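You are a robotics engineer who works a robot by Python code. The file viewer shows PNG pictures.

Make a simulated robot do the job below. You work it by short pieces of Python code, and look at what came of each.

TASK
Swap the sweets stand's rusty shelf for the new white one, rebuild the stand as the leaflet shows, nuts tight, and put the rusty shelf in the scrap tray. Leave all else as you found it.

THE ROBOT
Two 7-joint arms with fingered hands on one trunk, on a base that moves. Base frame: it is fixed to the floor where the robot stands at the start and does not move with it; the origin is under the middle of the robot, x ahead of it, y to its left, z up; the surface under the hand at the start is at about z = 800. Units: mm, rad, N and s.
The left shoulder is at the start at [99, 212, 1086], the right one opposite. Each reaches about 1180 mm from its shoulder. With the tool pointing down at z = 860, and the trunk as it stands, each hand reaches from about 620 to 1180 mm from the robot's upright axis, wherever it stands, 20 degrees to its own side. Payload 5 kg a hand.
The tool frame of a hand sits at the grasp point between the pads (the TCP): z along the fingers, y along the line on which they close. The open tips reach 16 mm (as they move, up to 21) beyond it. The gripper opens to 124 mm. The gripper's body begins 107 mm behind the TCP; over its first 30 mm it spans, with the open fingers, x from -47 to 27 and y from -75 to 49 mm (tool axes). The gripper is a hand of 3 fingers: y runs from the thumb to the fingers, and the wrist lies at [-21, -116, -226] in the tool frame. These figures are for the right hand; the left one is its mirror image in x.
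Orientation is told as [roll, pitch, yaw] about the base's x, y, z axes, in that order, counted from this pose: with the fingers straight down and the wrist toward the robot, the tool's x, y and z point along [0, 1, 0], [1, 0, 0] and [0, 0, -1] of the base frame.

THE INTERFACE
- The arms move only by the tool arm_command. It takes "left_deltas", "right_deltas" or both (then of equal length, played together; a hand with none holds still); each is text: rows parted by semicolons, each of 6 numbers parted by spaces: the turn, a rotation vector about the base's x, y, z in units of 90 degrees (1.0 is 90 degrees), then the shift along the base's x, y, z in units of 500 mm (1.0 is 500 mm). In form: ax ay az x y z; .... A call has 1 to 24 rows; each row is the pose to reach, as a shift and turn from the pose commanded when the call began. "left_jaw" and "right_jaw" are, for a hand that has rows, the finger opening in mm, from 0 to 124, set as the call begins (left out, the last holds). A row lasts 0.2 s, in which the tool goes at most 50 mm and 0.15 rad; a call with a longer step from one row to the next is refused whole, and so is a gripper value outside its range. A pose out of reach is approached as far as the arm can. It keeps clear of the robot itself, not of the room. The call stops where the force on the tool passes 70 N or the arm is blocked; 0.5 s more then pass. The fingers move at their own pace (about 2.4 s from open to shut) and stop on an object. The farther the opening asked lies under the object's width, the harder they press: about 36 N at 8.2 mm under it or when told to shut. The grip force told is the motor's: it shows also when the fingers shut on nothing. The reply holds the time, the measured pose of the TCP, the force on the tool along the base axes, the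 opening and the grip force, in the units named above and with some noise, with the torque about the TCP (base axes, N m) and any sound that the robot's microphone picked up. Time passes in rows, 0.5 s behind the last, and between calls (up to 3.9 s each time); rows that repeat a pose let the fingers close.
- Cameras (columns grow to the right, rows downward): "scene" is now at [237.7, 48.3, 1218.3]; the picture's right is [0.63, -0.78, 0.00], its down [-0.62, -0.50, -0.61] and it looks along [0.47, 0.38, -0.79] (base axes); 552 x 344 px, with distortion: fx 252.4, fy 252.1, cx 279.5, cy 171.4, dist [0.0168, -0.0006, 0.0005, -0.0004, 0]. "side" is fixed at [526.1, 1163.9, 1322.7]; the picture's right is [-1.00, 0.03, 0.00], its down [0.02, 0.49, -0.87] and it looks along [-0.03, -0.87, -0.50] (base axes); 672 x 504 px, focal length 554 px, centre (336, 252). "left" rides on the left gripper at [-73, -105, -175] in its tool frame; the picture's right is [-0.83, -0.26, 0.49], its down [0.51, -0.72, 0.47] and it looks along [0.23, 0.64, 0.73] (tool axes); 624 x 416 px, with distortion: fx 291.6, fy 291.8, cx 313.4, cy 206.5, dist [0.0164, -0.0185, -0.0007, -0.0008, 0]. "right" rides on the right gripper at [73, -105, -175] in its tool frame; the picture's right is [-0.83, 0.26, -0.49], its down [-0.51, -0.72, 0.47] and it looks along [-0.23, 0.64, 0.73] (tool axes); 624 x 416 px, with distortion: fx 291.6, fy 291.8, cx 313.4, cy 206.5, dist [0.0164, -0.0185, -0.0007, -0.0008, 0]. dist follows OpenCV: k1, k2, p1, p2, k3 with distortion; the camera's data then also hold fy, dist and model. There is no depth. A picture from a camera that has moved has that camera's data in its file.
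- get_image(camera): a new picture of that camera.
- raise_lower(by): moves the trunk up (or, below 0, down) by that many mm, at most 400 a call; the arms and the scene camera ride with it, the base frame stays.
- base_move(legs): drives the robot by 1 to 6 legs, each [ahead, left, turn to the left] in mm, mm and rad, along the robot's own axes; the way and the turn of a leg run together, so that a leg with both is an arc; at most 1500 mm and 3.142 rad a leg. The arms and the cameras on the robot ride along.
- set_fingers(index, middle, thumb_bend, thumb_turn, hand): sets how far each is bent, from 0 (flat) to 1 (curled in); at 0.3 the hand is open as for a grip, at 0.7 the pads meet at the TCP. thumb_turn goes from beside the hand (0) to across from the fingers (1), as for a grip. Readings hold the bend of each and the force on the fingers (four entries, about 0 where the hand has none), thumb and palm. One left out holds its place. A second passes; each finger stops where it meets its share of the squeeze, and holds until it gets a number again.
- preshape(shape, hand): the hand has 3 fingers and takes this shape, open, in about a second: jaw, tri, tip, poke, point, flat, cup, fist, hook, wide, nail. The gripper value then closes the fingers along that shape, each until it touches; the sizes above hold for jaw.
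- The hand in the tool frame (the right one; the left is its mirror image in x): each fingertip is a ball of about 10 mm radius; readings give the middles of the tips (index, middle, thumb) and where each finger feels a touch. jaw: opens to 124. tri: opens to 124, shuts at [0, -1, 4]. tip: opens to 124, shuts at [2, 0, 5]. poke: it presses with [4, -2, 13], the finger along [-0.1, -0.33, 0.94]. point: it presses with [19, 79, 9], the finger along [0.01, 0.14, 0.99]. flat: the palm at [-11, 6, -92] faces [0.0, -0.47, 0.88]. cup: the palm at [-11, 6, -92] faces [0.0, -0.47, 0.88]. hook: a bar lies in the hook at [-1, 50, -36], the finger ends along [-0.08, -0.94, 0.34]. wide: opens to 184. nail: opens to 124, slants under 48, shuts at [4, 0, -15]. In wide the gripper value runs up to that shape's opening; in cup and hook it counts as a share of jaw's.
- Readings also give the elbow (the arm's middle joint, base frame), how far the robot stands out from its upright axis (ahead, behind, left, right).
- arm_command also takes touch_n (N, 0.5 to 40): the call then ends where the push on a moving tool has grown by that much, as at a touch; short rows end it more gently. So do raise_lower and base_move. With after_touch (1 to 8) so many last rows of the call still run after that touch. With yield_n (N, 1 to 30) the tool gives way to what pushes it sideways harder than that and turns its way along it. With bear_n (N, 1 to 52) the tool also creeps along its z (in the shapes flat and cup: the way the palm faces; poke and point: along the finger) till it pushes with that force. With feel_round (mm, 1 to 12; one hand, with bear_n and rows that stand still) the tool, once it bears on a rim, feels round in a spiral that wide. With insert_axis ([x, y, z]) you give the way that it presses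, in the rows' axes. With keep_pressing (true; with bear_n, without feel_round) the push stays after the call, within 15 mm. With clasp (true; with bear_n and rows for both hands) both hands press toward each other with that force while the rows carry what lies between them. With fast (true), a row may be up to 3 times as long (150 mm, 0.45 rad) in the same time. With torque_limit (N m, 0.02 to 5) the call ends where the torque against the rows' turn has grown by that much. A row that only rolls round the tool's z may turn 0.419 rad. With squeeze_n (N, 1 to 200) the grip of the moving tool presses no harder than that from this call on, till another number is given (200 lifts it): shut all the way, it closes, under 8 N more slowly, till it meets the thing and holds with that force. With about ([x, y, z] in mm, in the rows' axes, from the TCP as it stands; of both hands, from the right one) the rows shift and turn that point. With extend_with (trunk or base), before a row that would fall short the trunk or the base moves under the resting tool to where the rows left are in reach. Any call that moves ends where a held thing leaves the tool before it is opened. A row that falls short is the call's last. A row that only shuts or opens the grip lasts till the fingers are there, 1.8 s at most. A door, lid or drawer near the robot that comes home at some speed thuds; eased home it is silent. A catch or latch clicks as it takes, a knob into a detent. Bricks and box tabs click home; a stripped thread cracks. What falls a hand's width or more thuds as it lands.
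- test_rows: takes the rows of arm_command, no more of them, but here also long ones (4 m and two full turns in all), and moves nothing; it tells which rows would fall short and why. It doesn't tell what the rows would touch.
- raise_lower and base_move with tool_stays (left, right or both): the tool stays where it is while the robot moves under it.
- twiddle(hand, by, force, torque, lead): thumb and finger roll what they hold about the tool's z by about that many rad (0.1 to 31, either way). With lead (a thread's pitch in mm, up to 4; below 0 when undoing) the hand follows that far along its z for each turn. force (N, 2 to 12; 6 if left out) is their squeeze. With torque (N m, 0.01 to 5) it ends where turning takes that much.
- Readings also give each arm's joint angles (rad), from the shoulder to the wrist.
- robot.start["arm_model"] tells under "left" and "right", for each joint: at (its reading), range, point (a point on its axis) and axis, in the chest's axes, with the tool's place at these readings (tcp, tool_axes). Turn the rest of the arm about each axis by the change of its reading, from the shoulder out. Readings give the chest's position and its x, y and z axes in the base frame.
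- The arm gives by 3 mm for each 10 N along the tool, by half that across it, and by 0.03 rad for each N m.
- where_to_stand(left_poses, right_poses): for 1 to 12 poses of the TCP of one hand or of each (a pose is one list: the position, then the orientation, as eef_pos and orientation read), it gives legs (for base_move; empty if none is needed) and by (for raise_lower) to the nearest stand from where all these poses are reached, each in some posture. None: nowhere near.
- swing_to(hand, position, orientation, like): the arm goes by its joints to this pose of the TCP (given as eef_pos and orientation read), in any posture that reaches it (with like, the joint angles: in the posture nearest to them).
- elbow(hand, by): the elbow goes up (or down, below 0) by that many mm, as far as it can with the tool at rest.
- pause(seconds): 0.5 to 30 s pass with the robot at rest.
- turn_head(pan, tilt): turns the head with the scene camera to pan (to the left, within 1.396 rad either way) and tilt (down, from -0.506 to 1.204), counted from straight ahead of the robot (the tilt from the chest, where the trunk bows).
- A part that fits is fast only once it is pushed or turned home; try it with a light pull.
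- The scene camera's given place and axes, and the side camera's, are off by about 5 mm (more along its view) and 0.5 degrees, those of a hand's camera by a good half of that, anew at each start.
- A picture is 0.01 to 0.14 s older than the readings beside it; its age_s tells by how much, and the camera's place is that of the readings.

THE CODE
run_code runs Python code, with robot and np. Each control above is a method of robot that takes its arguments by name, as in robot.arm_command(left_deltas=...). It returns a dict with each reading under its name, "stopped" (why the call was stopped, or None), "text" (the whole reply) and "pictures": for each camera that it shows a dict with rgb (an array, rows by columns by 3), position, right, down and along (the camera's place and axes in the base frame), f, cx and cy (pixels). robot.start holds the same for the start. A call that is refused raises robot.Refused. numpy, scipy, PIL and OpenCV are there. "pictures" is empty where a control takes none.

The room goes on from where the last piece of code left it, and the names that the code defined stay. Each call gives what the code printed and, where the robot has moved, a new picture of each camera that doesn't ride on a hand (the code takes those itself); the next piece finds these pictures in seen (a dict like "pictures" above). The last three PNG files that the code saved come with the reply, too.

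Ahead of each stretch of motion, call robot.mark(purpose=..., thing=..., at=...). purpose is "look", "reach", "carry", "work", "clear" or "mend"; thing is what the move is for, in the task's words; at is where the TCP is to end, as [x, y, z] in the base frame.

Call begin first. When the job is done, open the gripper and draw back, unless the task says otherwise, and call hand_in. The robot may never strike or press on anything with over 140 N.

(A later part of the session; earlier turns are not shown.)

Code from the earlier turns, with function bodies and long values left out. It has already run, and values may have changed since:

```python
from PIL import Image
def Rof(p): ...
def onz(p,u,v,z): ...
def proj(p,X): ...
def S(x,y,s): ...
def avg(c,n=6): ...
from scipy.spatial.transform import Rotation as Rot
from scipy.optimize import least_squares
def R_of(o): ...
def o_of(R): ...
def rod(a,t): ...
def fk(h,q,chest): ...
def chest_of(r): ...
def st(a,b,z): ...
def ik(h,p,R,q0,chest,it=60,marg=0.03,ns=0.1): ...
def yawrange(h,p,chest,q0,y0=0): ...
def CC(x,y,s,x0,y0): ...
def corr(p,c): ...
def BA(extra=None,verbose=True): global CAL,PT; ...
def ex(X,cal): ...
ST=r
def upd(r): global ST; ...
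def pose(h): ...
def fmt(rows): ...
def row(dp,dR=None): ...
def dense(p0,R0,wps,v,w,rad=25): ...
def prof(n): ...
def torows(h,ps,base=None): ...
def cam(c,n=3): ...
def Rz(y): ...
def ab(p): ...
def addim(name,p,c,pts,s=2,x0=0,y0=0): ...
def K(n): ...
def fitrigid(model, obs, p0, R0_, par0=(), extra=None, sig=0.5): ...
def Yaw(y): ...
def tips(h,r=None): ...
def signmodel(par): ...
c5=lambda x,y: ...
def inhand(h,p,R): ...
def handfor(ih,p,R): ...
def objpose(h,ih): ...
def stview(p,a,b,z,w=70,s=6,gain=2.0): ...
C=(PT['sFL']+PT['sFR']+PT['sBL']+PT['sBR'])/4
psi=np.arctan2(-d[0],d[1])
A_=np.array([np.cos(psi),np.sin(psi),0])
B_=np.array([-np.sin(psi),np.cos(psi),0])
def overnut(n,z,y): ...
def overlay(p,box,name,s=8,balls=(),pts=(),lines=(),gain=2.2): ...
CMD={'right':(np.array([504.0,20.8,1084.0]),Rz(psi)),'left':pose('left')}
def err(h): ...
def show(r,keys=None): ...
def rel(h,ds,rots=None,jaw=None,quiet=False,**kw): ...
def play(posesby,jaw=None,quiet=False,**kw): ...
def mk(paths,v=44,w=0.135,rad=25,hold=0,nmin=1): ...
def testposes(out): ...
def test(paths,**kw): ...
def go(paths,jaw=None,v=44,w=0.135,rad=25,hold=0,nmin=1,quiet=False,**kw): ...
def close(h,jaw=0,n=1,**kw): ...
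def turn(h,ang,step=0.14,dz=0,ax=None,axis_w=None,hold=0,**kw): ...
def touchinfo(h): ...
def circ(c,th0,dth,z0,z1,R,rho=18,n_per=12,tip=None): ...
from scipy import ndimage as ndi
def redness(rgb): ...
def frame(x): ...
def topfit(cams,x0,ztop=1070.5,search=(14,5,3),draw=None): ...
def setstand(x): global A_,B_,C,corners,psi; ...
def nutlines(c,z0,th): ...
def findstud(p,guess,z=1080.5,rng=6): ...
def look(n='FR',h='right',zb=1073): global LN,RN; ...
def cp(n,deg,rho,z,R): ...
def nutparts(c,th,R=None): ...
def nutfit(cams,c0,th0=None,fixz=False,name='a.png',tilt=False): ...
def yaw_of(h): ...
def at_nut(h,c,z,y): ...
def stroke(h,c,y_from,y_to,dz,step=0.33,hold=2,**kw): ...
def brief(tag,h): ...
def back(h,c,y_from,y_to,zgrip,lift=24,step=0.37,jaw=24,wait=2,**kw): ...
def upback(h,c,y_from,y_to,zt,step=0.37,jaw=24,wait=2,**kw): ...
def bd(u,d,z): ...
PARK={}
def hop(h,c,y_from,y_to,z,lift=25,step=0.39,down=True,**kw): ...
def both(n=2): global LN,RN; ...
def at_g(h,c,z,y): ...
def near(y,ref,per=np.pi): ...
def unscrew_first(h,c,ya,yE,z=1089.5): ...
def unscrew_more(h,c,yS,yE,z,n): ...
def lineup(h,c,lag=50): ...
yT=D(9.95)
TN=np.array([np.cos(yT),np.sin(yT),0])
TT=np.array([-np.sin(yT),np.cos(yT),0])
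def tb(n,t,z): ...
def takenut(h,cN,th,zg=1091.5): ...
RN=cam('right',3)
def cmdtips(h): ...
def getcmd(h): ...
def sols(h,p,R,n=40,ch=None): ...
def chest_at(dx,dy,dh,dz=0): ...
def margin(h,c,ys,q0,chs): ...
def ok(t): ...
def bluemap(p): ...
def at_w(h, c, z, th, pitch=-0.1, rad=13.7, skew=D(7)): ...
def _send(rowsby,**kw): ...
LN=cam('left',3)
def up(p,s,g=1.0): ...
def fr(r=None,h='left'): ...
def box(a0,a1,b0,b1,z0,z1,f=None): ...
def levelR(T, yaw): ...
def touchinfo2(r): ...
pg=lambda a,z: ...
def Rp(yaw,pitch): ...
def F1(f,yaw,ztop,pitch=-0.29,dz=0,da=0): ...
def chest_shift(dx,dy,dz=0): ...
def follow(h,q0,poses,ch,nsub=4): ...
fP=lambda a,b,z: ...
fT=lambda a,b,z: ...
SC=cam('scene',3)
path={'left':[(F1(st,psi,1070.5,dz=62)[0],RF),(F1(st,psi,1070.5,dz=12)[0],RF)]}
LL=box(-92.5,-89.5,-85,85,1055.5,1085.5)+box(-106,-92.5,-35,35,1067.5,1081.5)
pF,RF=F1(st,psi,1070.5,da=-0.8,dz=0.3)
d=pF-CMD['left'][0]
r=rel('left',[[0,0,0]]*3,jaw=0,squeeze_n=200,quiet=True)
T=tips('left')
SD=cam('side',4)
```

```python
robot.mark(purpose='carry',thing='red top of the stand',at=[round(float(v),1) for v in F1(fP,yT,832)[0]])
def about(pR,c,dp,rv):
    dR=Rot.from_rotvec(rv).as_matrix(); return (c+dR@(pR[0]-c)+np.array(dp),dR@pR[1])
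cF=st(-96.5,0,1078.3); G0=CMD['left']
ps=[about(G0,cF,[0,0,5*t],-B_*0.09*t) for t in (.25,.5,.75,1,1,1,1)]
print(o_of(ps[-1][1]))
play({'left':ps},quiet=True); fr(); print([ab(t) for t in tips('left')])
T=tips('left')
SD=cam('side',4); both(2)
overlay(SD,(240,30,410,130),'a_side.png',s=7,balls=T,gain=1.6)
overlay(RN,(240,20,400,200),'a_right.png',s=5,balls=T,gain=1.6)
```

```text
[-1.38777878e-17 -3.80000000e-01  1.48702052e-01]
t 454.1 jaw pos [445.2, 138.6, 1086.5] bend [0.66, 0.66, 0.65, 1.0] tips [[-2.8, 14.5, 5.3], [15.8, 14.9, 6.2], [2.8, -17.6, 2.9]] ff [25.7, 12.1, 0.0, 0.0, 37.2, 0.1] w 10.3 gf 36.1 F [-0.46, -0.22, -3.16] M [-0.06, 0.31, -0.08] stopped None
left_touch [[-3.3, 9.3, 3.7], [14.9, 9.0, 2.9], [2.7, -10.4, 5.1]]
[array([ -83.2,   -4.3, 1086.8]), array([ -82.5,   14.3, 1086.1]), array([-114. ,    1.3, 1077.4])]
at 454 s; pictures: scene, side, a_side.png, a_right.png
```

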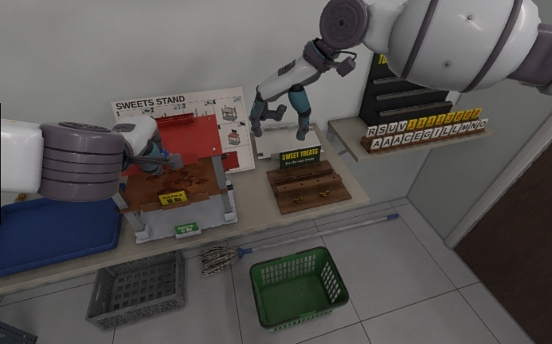

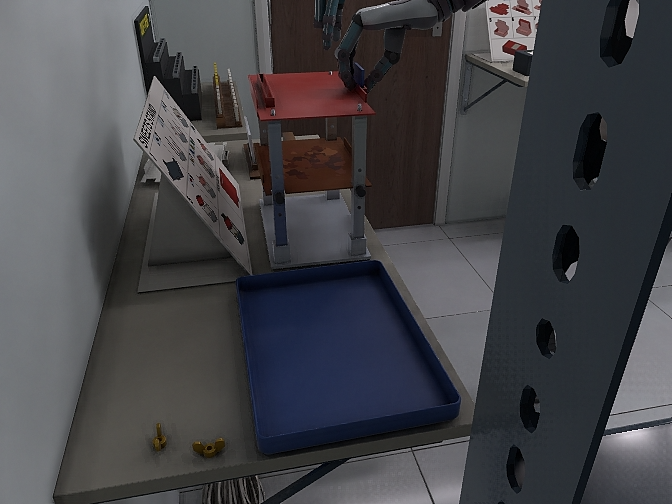

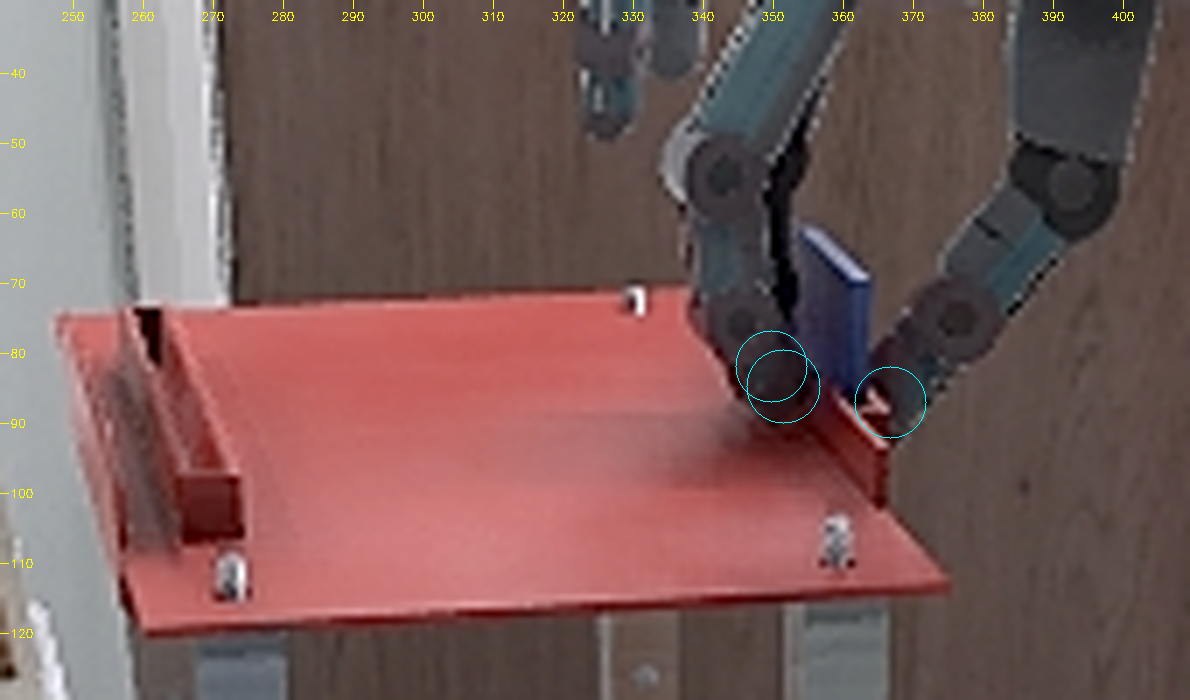

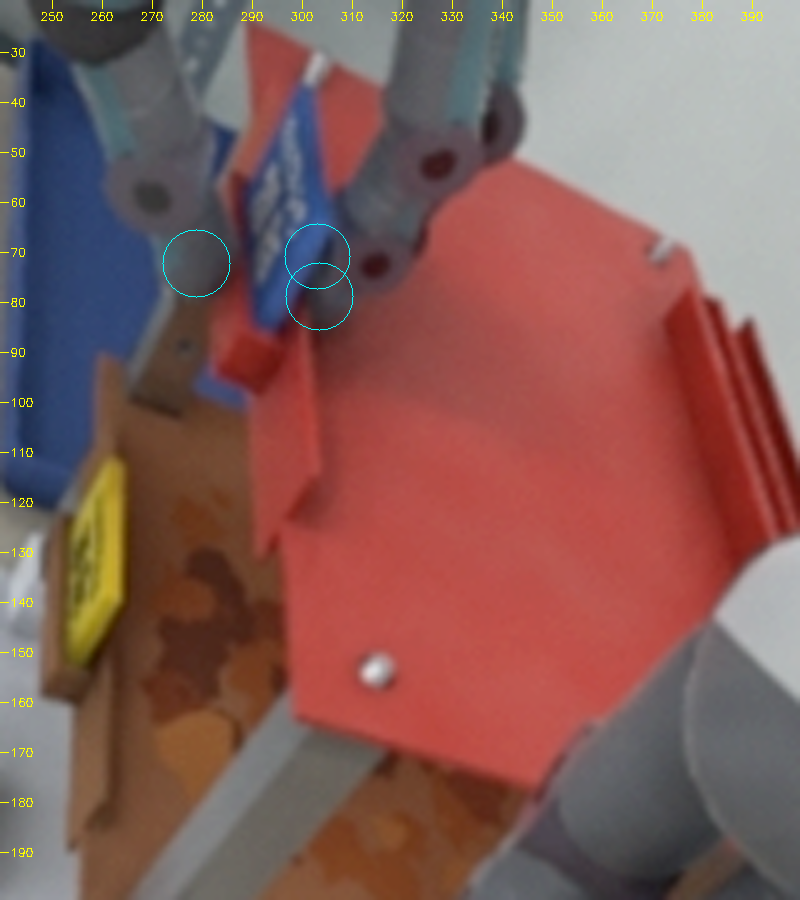

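```python
def edge_samples(segs,step=6):
    E=[]
    for a0,b0,a1,b1,n in segs:
        k=max(2,int(np.hypot(a1-a0,b1-b0)/step))
        for t in np.linspace(0,1,k): E.append((a0+(a1-a0)*t,b0+(b1-b0)*t)+tuple(n))
    return np.array(E)
HA,HB=91.3,144.3
E_TOP=edge_samples([(-HA,-141,-HA,-95,(-1,0)),(-HA,95,-HA,141,(-1,0)),(HA,-141,HA,-95,(1,0)),(HA,95,HA,141,(1,0)),(-88,HB,88,HB,(0,1)),(-88,-HB,88,-HB,(0,-1))])
def f_red(im):
    im=im.astype(np.float32)+8; return (im[...,0]-im[...,1]-0.8*np.abs(im[...,1]-im[...,2]))/im.sum(-1)
def platefit(cams,p0,R0_,E=E_TOP,feat=f_red,hi=0.11,lo=0.075,search=(10,5,2.5,2),th=3,quiet=False,prior=None):
    p0=np.array(p0,float); F=[feat(p['rgb']) for p in cams]
    for S_ in search:
        M=[]
        for ci,p in enumerate(cams):
            X0=np.c_[E[:,:2],np.zeros(len(E))]; N=np.c_[E[:,2:],np.zeros(len(E))]; Tn=np.c_[-E[:,3],E[:,2],np.zeros(len(E))]
            cl=(p['position']-p0)@R0_
            side=((cl-X0)*N).sum(1)>0
            X0[:,2]=-th*(side if cl[2]>0 else ~side)
            W=p0+X0@R0_.T; cc=(W-p['position'])@Rof(p).T
            u=proj(p,W); t=proj(p,W+Tn@R0_.T)-u; nn=np.c_[-t[:,1],t[:,0]]; nn/=np.linalg.norm(nn,axis=1)[:,None]
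            nn*=np.sign(((proj(p,W+N@R0_.T)-u)*nn).sum(1))[:,None]
            offs=np.arange(-S_-3,S_+3.01,.25); uv=u[:,None]+offs[None,:,None]*nn[:,None]
            v=ndi.map_coordinates(F[ci],[uv[...,1],uv[...,0]],order=1,cval=np.nan); w=12
            for i in range(len(E)):
                if np.isnan(v[i]).any() or cc[i,2]<50 or np.hypot(*cc[i,:2])>1.4*cc[i,2]: continue
                g=np.array([v[i,k-w:k].mean()-v[i,k:k+w].mean() for k in range(w,len(offs)-w)]); k=g.argmax()+w
                a,b=v[i,k-w:k-w+4].mean(),v[i,k+w-4:k+w].mean()
                if a>hi and b<lo and a-b>(hi-lo)*1.5:
                    seg=np.clip((v[i,k-w:k+w]-b)/(a-b),0,1); o=offs[k-w]+seg.sum()*.25-.125
                    M.append((ci,X0[i],u[i]+o*nn[i],nn[i]))
        idx=[[m for m in M if m[0]==ci] for ci in range(len(cams))]
        arr=[(np.array([m[1] for m in I]),np.array([m[2] for m in I]),np.array([m[3] for m in I])) if I else None for I in idx]
        def f(x):
            R=Rot.from_rotvec(x[3:]/100).as_matrix()@R0_; out=[]
            for p,A in zip(cams,arr):
                if A is not None: out.append(((proj(p,p0+x[:3]+A[0]@R.T)-A[1])*A[2]).sum(1)/.6)
            out.append(x/20)
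            if prior: out.append(prior(p0+x[:3],R))
            return np.concatenate(out)
        s=least_squares(f,np.zeros(6),loss='cauchy'); p0=p0+s.x[:3]; R0_=Rot.from_rotvec(s.x[3:]/100).as_matrix()@R0_
    sd=np.sqrt(np.diag(np.linalg.pinv(s.jac.T@s.jac)))*[1,1,1,.57,.57,.57]
    if not quiet: print('plate',p0.round(1),'rpy',Rot.from_matrix(R0_).as_euler('xyz',degrees=True).round(2),'n',[len(I) for I in idx],'res',np.median(np.abs(s.fun)).round(2),'sd',sd.round(2))
    return p0,R0_
def Yw(y,pitch=0,roll=0): return Rot.from_euler('xyz',[roll,pitch,y]).as_matrix()
def outline(p0,R,ha=HA,hb=HB): return [[p0+R@np.array([a,b,0]) for a,b in ((-ha,hb),(ha,hb),(ha,-hb),(-ha,-hb),(-ha,hb))]]
SC=cam('scene',3)
TP=platefit([RN,LN,SC,SD],st(0,0,1075),Yw(psi))
_=platefit([RN,LN],*TP); _=platefit([SD,SC],*TP); _=platefit([LN],*TP)
print([ (TP[0]+TP[1]@np.array([a,b,0]))[2].round(1) for a,b in ((-69,125),(69,125),(69,-125),(-69,-125))])
overlay(LN,(150,60,500,400),'a_left.png',s=3,lines=outline(*TP),gain=1.6)
overlay(SD,(240,30,410,130),'a_side.png',s=7,lines=outline(*TP),gain=1.6)
```

```text
plate [ 541.9  159.  1075.6] rpy [-1.37 -0.44  9.46] n [39, 58, 39, 86] res 0.71 sd [0.29 0.15 0.17 0.06 0.12 0.09]
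plate [ 541.4  158.6 1075.9] rpy [-1.09 -0.41  9.48] n [39, 58] res 0.54 sd [0.48 0.16 0.26 0.1  0.13 0.11]
plate [ 541.9  160.4 1076.2] rpy [-1.5  -0.23  9.64] n [85, 40] res 0.33 sd [0.41 0.32 0.2  0.08 0.18 0.17]
plate [ 542.4  158.5 1074.9] rpy [-1.24 -0.39  9.48] n [58] res 0.18 sd [0.58 0.2  0.2  0.21 0.17 0.18]
[np.float64(1072.1), np.float64(1073.2), np.float64(1079.1), np.float64(1078.1)]
at 454 s; pictures: a_left.png, a_side.png
```

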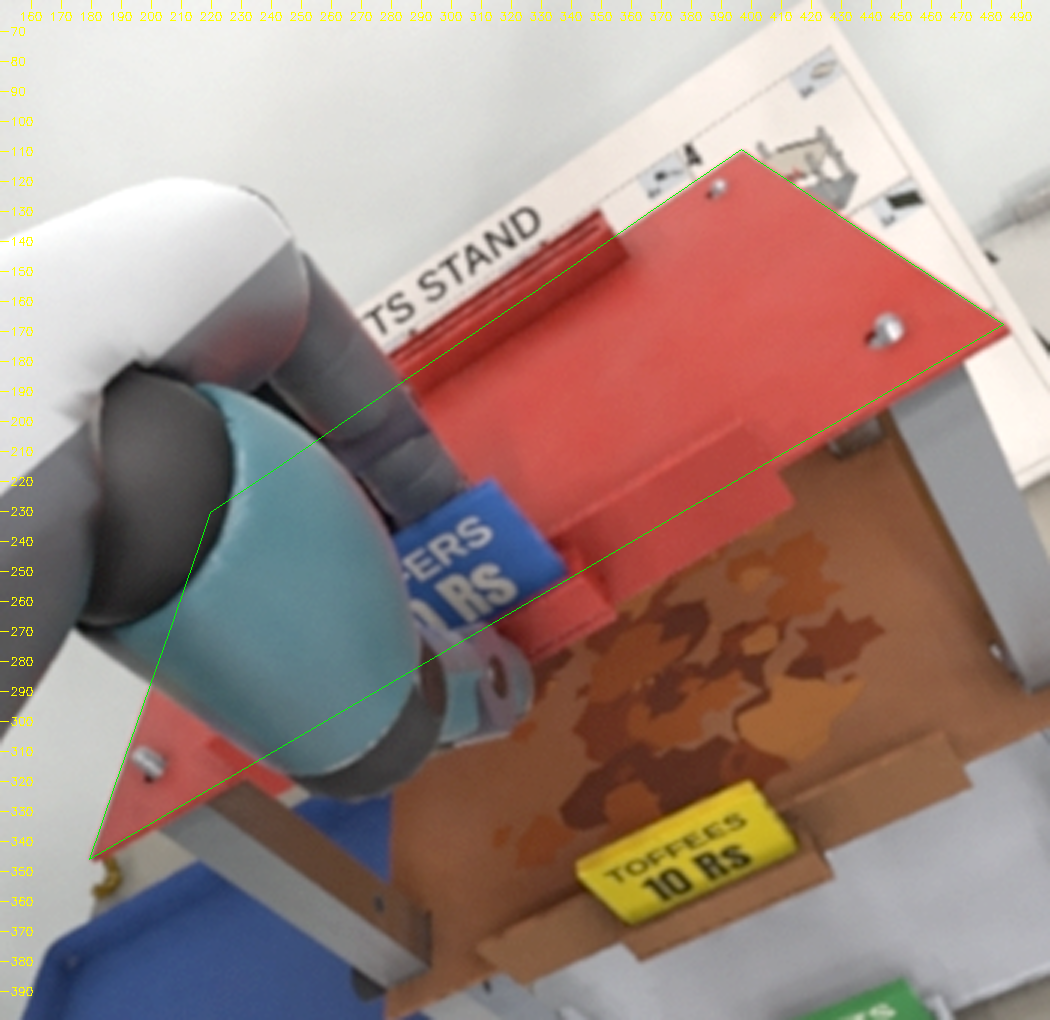

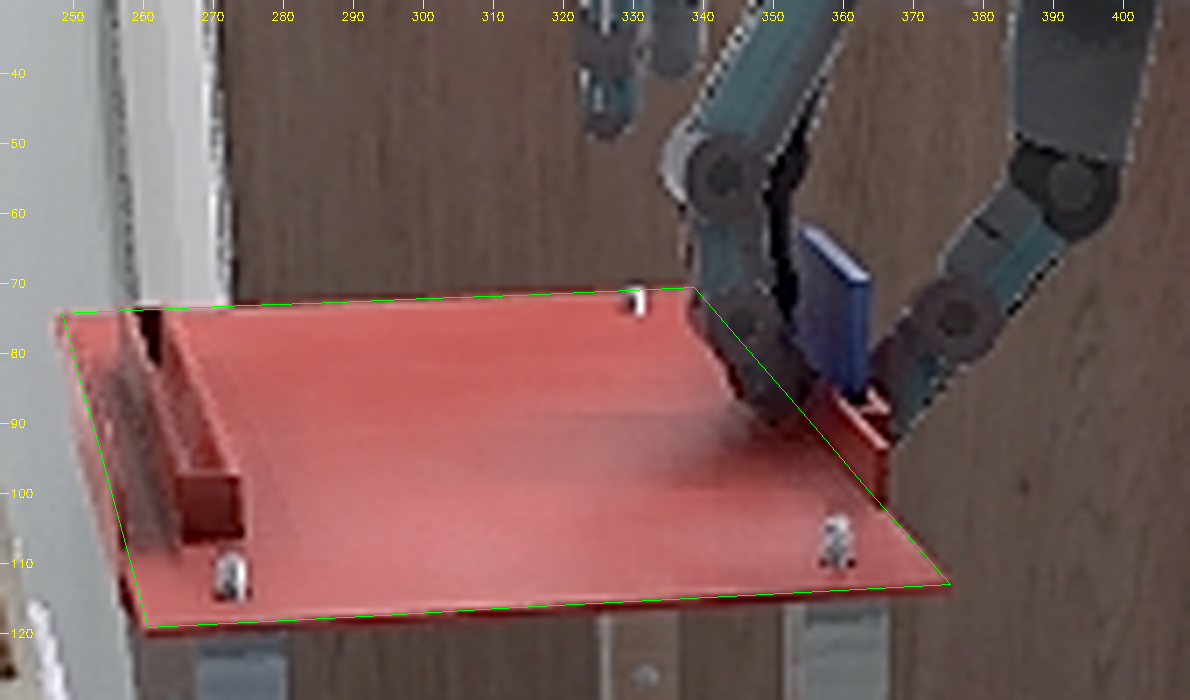

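```python
G1=CMD['left']; cP=TP[0]
ps=[about(G1,cP,-B_*3*min(1,z/5)+[0,0,z],np.array([0,0,-0.012])*min(1,z/5)+A_*0.015*min(1,z/5)) for z in (2,5,9,14,21,30,38,42,42)]
if ok(testposes({'left':ps})): play({'left':ps},quiet=True); fr()
r=upd(robot.turn_head(pan=0.45,tilt=0.72))
SD=cam('side',3); both(2); SC=cam('scene',3)
TP=platefit([RN,LN,SC,SD],cP-B_*3+[0,0,42],Yw(psi))
_=platefit([LN],*TP)
fr()
Image.fromarray(up(SC,2.5,1.0)).save('a_scene.png')
Image.fromarray(up(RN,2,1.5)).save('a_right.png')
```

```text
['every row is in reach']
t 456.4 jaw pos [446.4, 136.1, 1131.2] bend [0.66, 0.66, 0.65, 1.0] tips [[-4.6, 15.2, 5.3], [14.8, 15.2, 4.8], [2.8, -17.6, 2.9]] ff [24.5, 12.7, 0.0, 0.0, 37.2, 0.0] w 10.3 gf 36.0 F [0.2, -0.5, -3.0] M [-0.09, 0.32, 0.01] stopped None
left_touch [[-3.7, 9.4, 3.4], [14.4, 9.0, 3.3], [2.6, -9.9, 5.3]]
plate [ 544.6  154.5 1119.8] rpy [ 0.49 -0.81  7.95] n [40, 60, 41, 83] res 0.51 sd [0.28 0.13 0.13 0.06 0.09 0.09]
plate [ 545.   154.2 1119.6] rpy [ 0.67 -0.86  8.  ] n [60] res 0.17 sd [0.53 0.2  0.19 0.19 0.16 0.16]
t 457.8 jaw pos [446.5, 136.2, 1131.1] bend [0.67, 0.66, 0.65, 1.0] tips [[-6.9, 14.6, 5.1], [14.7, 15.2, 5.6], [2.0, -17.6, 3.4]] ff [22.7, 13.7, 0.1, 0.1, 36.6, 0.0] w 10.3 gf 36.5 F [0.0, 0.7, -2.5] M [-0.06, 0.35, -0.01] stopped None
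left_touch [[-6.6, 9.5, 2.5], [15.3, 9.2, 2.6], [1.1, -10.4, 5.0]]
at 458 s; pictures: scene, side, a_scene.png, a_right.png
```

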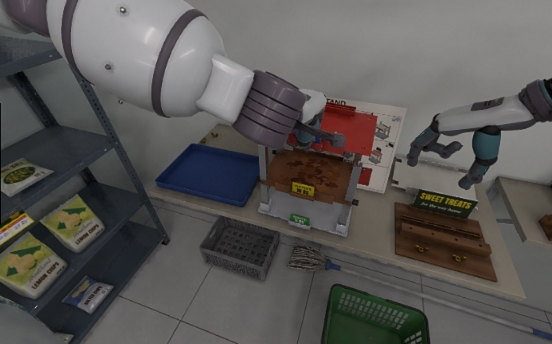

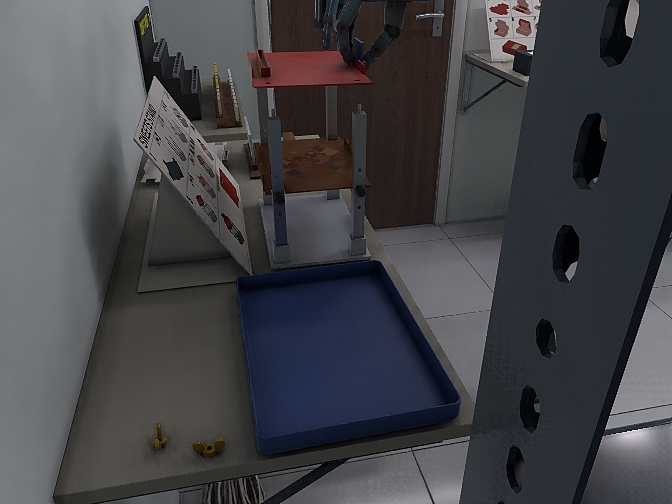

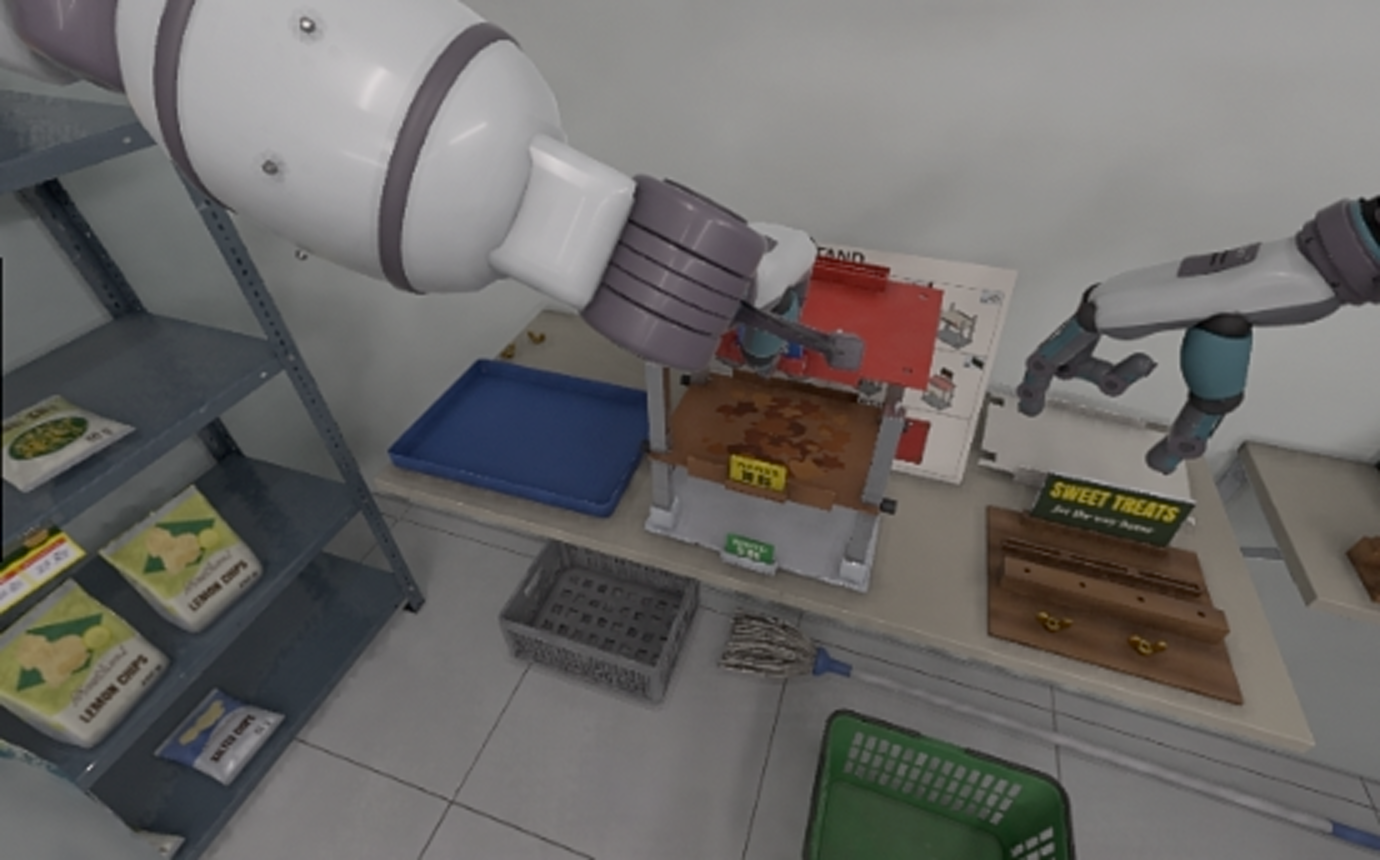

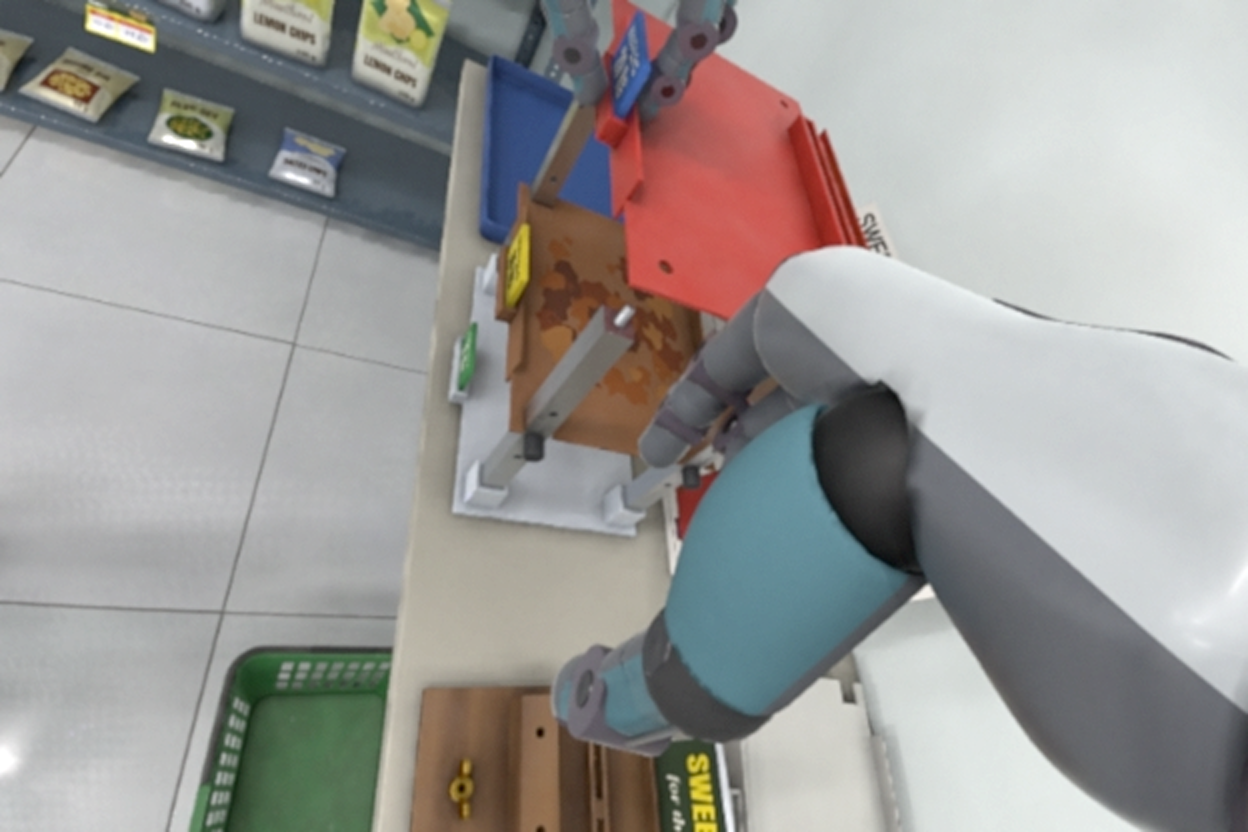

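```python
def nt(p): return np.array([np.dot(p,TN),np.dot(p,TT),p[2]]).round(1)
TRAY=box(471,711,270,610,829,829,f=tb)[:1]
overlay(SD,(220,245,480,470),'a_side.png',s=5,lines=TRAY+[[tb(700,233,800),tb(932,233,800)]],gain=2.0)
overlay(SC,(145,115,285,215),'a_scene.png',s=9,lines=TRAY,gain=1.8)
print({k:nt(np.array(v)) for k,v in PARK.items()})
```

```text
Traceback (most recent call last):
  File "code127", line 5, in <module>
    print({k:nt(np.array(v)) for k,v in PARK.items()})
                ~~~~~~~~^^^
ValueError: setting an array element with a sequence. The requested array has an inhomogeneous shape after 1 dimensions. The detected shape was (2,) + inhomogeneous part.
at 458 s; pictures: a_side.png, a_scene.png
```

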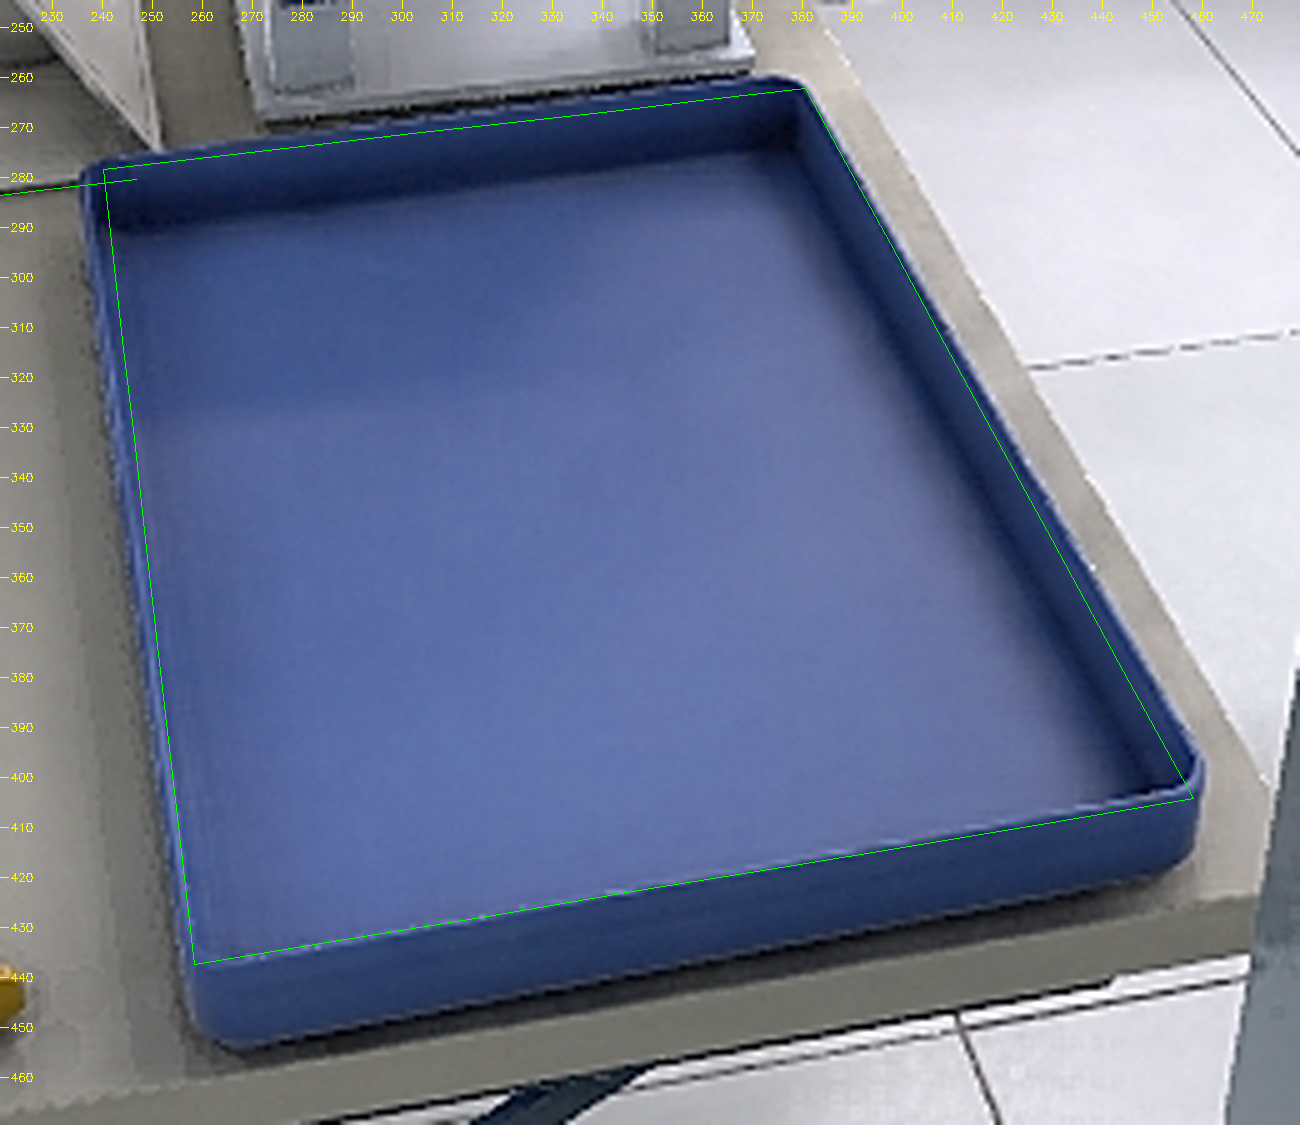

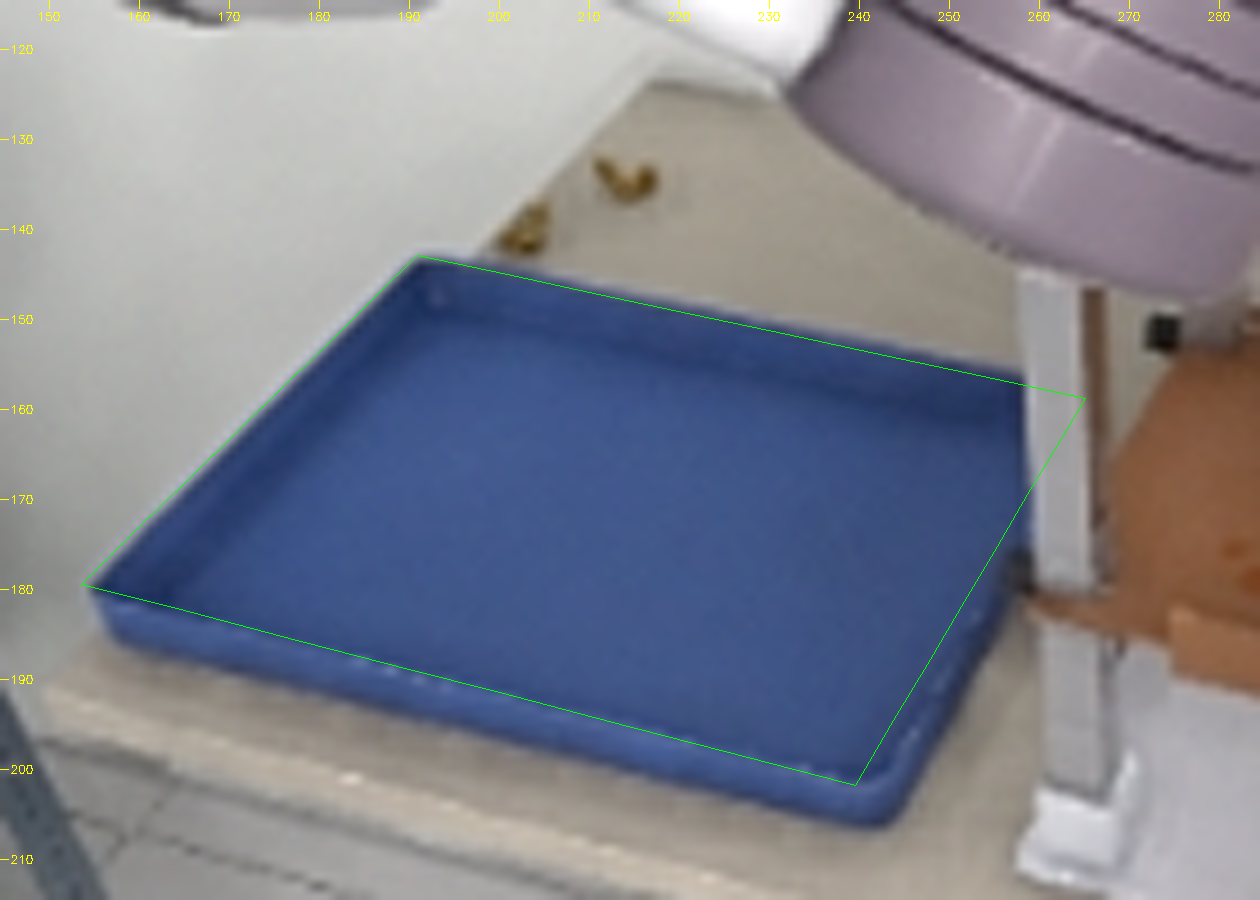

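```python
def grasp_of(h,P,r=None):
    p,R=pose(h); return (R.T@(P[0]-p),R.T@P[1])
def hand_for(G,P):
    R=P[1]@G[1].T; return (P[0]-R@G[0],R)
GT=grasp_of('left',TP); print(GT[0].round(1),Rot.from_matrix(GT[1]).as_euler('xyz',degrees=True).round(1))
RPK=Yw(yT,np.radians(5.3))
wps=[hand_for(GT,(tb(575,250,1122),Yw(yT))),hand_for(GT,(tb(640,410,1110),Yw(yT))),hand_for(GT,(tb(800,402,960),Yw(yT,.04))),hand_for(GT,(tb(815,390,890),RPK)),hand_for(GT,(tb(815,390,850),RPK))]
path={'left':wps}
if ok(test(path)): go(path,v=36,w=0.1,rad=50,hold=1,quiet=True); fr(); show(ST,['left'])
SD=cam('side',3); LN=cam('left',3); SC=cam('scene',3)
TP=platefit([LN,SC,SD],tb(815,390,850),RPK); print(nt(TP[0]))
_=platefit([LN],*TP); print(nt(_[0])); _=platefit([SD],*TP); print(nt(_[0]))
TRAY=box(467.5,715,264,608,829,829,f=tb)[:1]
overlay(SD,(70,230,330,480),'a_side.png',s=4,lines=TRAY+outline(*TP),gain=2.0)
overlay(LN,(120,40,560,416),'a_left.png',s=3,lines=TRAY+outline(*TP),gain=1.6)
```

```text
[ 4.4 88.4 47.5] [179.5 -20.9  90. ]
['every row is in reach']
t 463.6 jaw pos [639.4, 506.0, 872.4] bend [0.67, 0.66, 0.65, 1.0] tips [[-9.9, 13.9, 5.1], [17.3, 15.4, 4.2], [0.5, -17.0, 2.7]] ff [22.0, 15.1, 0.0, 0.0, 36.8, 0.1] w 10.6 gf 35.5 F [-1.1, -0.3, -4.8] M [-0.04, 0.31, 0.01] stopped None
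left_touch [[-10.0, 8.1, 2.7], [16.7, 9.2, 3.0], [0.1, -10.1, 5.6]]
t 463.6 stopped: None
left pos [639.4, 506.0, 872.4] ori [0.01, -0.273, 0.174] err [-0.2  2.3  0.5] [ 0.002 -0.     0.004] F [-1.1, -0.3, -4.8] M [-0.04, 0.31, 0.01] w 10.6 gf 35.5 q [-1.035, 2.131, 0.768, 1.393, 0.408, -0.328, 1.639]
plate [735.7 523.7 853.6] rpy [0.33 3.89 8.94] n [59, 28, 77] res 0.37 sd [0.34 0.13 0.17 0.07 0.1  0.09]
[815.2 388.7 853.6]
plate [736.4 523.  853.5] rpy [1.04 3.29 9.26] n [59] res 0.18 sd [0.54 0.2  0.23 0.23 0.17 0.16]
[815.7 387.8 853.5]
plate [732.4 536.2 863.1] rpy [1.14 3.4  9.48] n [78] res 0.21 sd [0.47 1.22 0.96 0.1  0.2  0.1 ]
[814.  401.6 863.1]
at 464 s; pictures: scene, side, a_side.png, a_left.png
```

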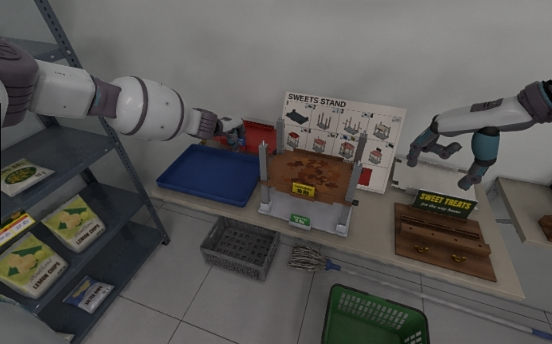

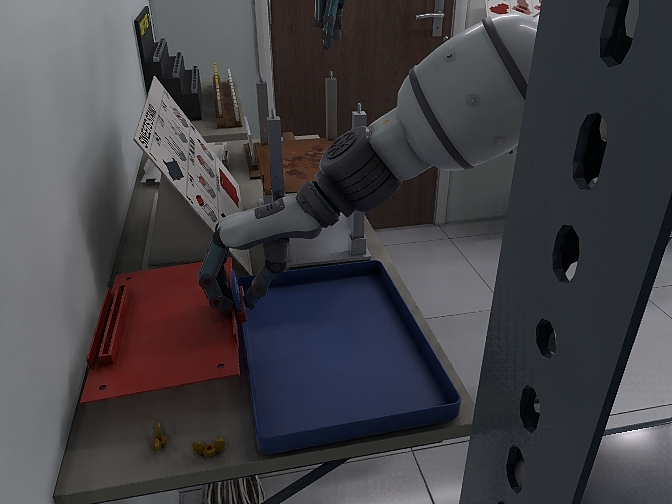

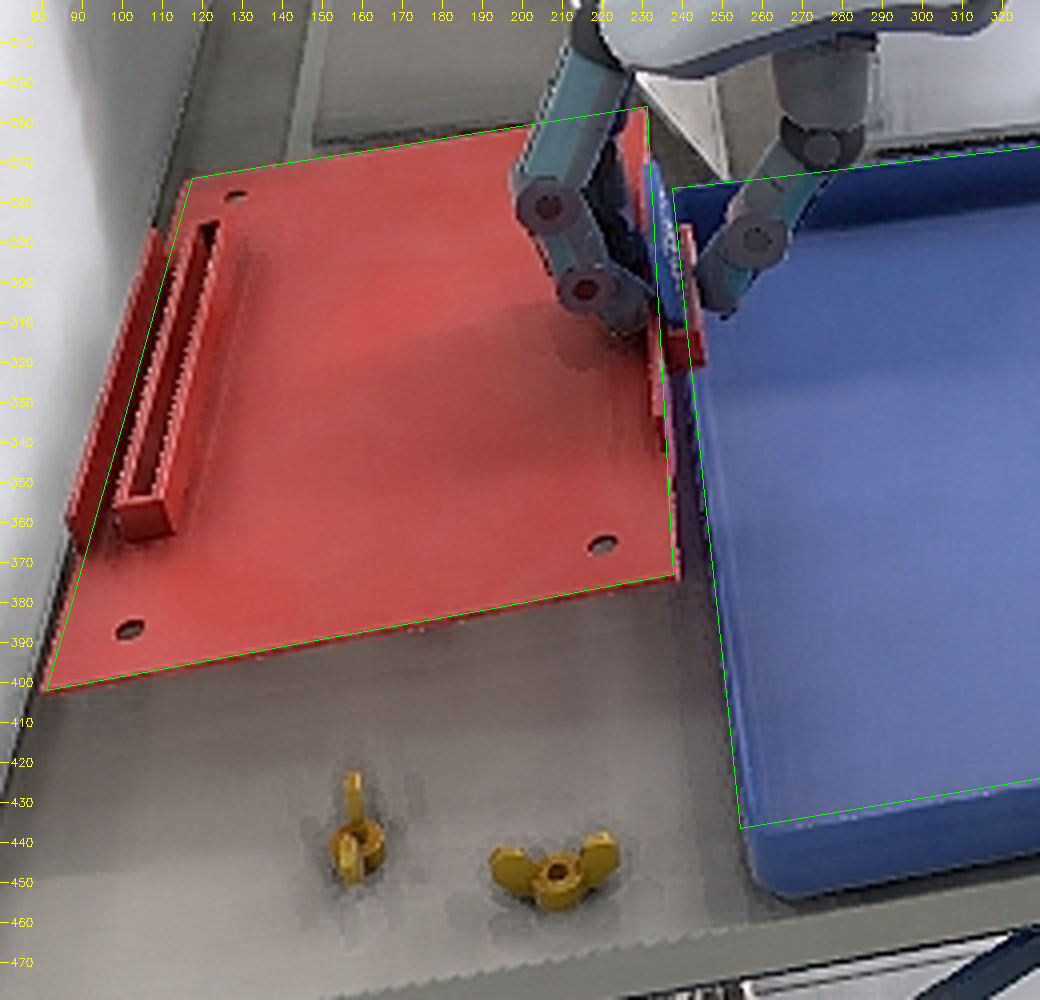

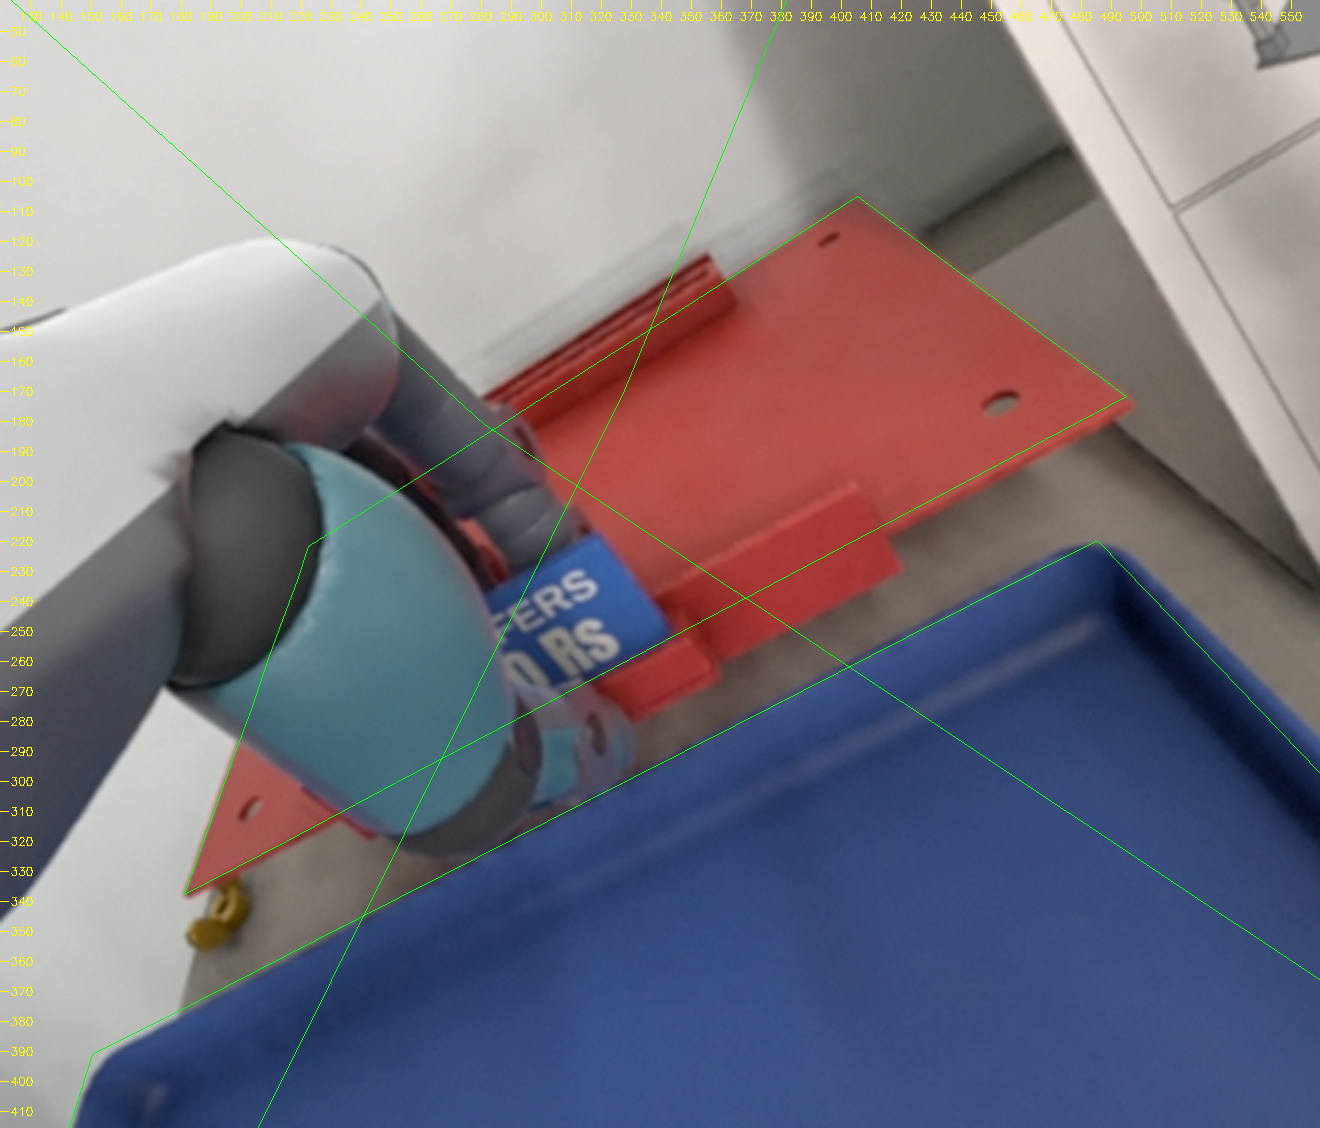

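```python
fTP=lambda a,b,z: TP[0]+TP[1]@np.array([a,b,z])
LL=box(-108,-92.5,-35,35,-4,11,f=fTP)
overlay(SD,(220,280,270,380),'a_side.png',s=11,gain=2.4)
overlay(SD,(220,280,270,380),'a_side2.png',s=11,lines=LL+TRAY,gain=2.4)
for u,v,z in ((245.5,321,858),(236,322,858),(242.3,330,829),(245,350,829),(247.5,370,829)): print(nt(onz(SD,u,v,z)))
```

```text
[710.6 428.  858. ]
[723.5 427.5 858. ]
[716.3 409.2 829. ]
[715.5 454.3 829. ]
[715.  495.3 829. ]
at 464 s; pictures: a_side.png, a_side2.png
```

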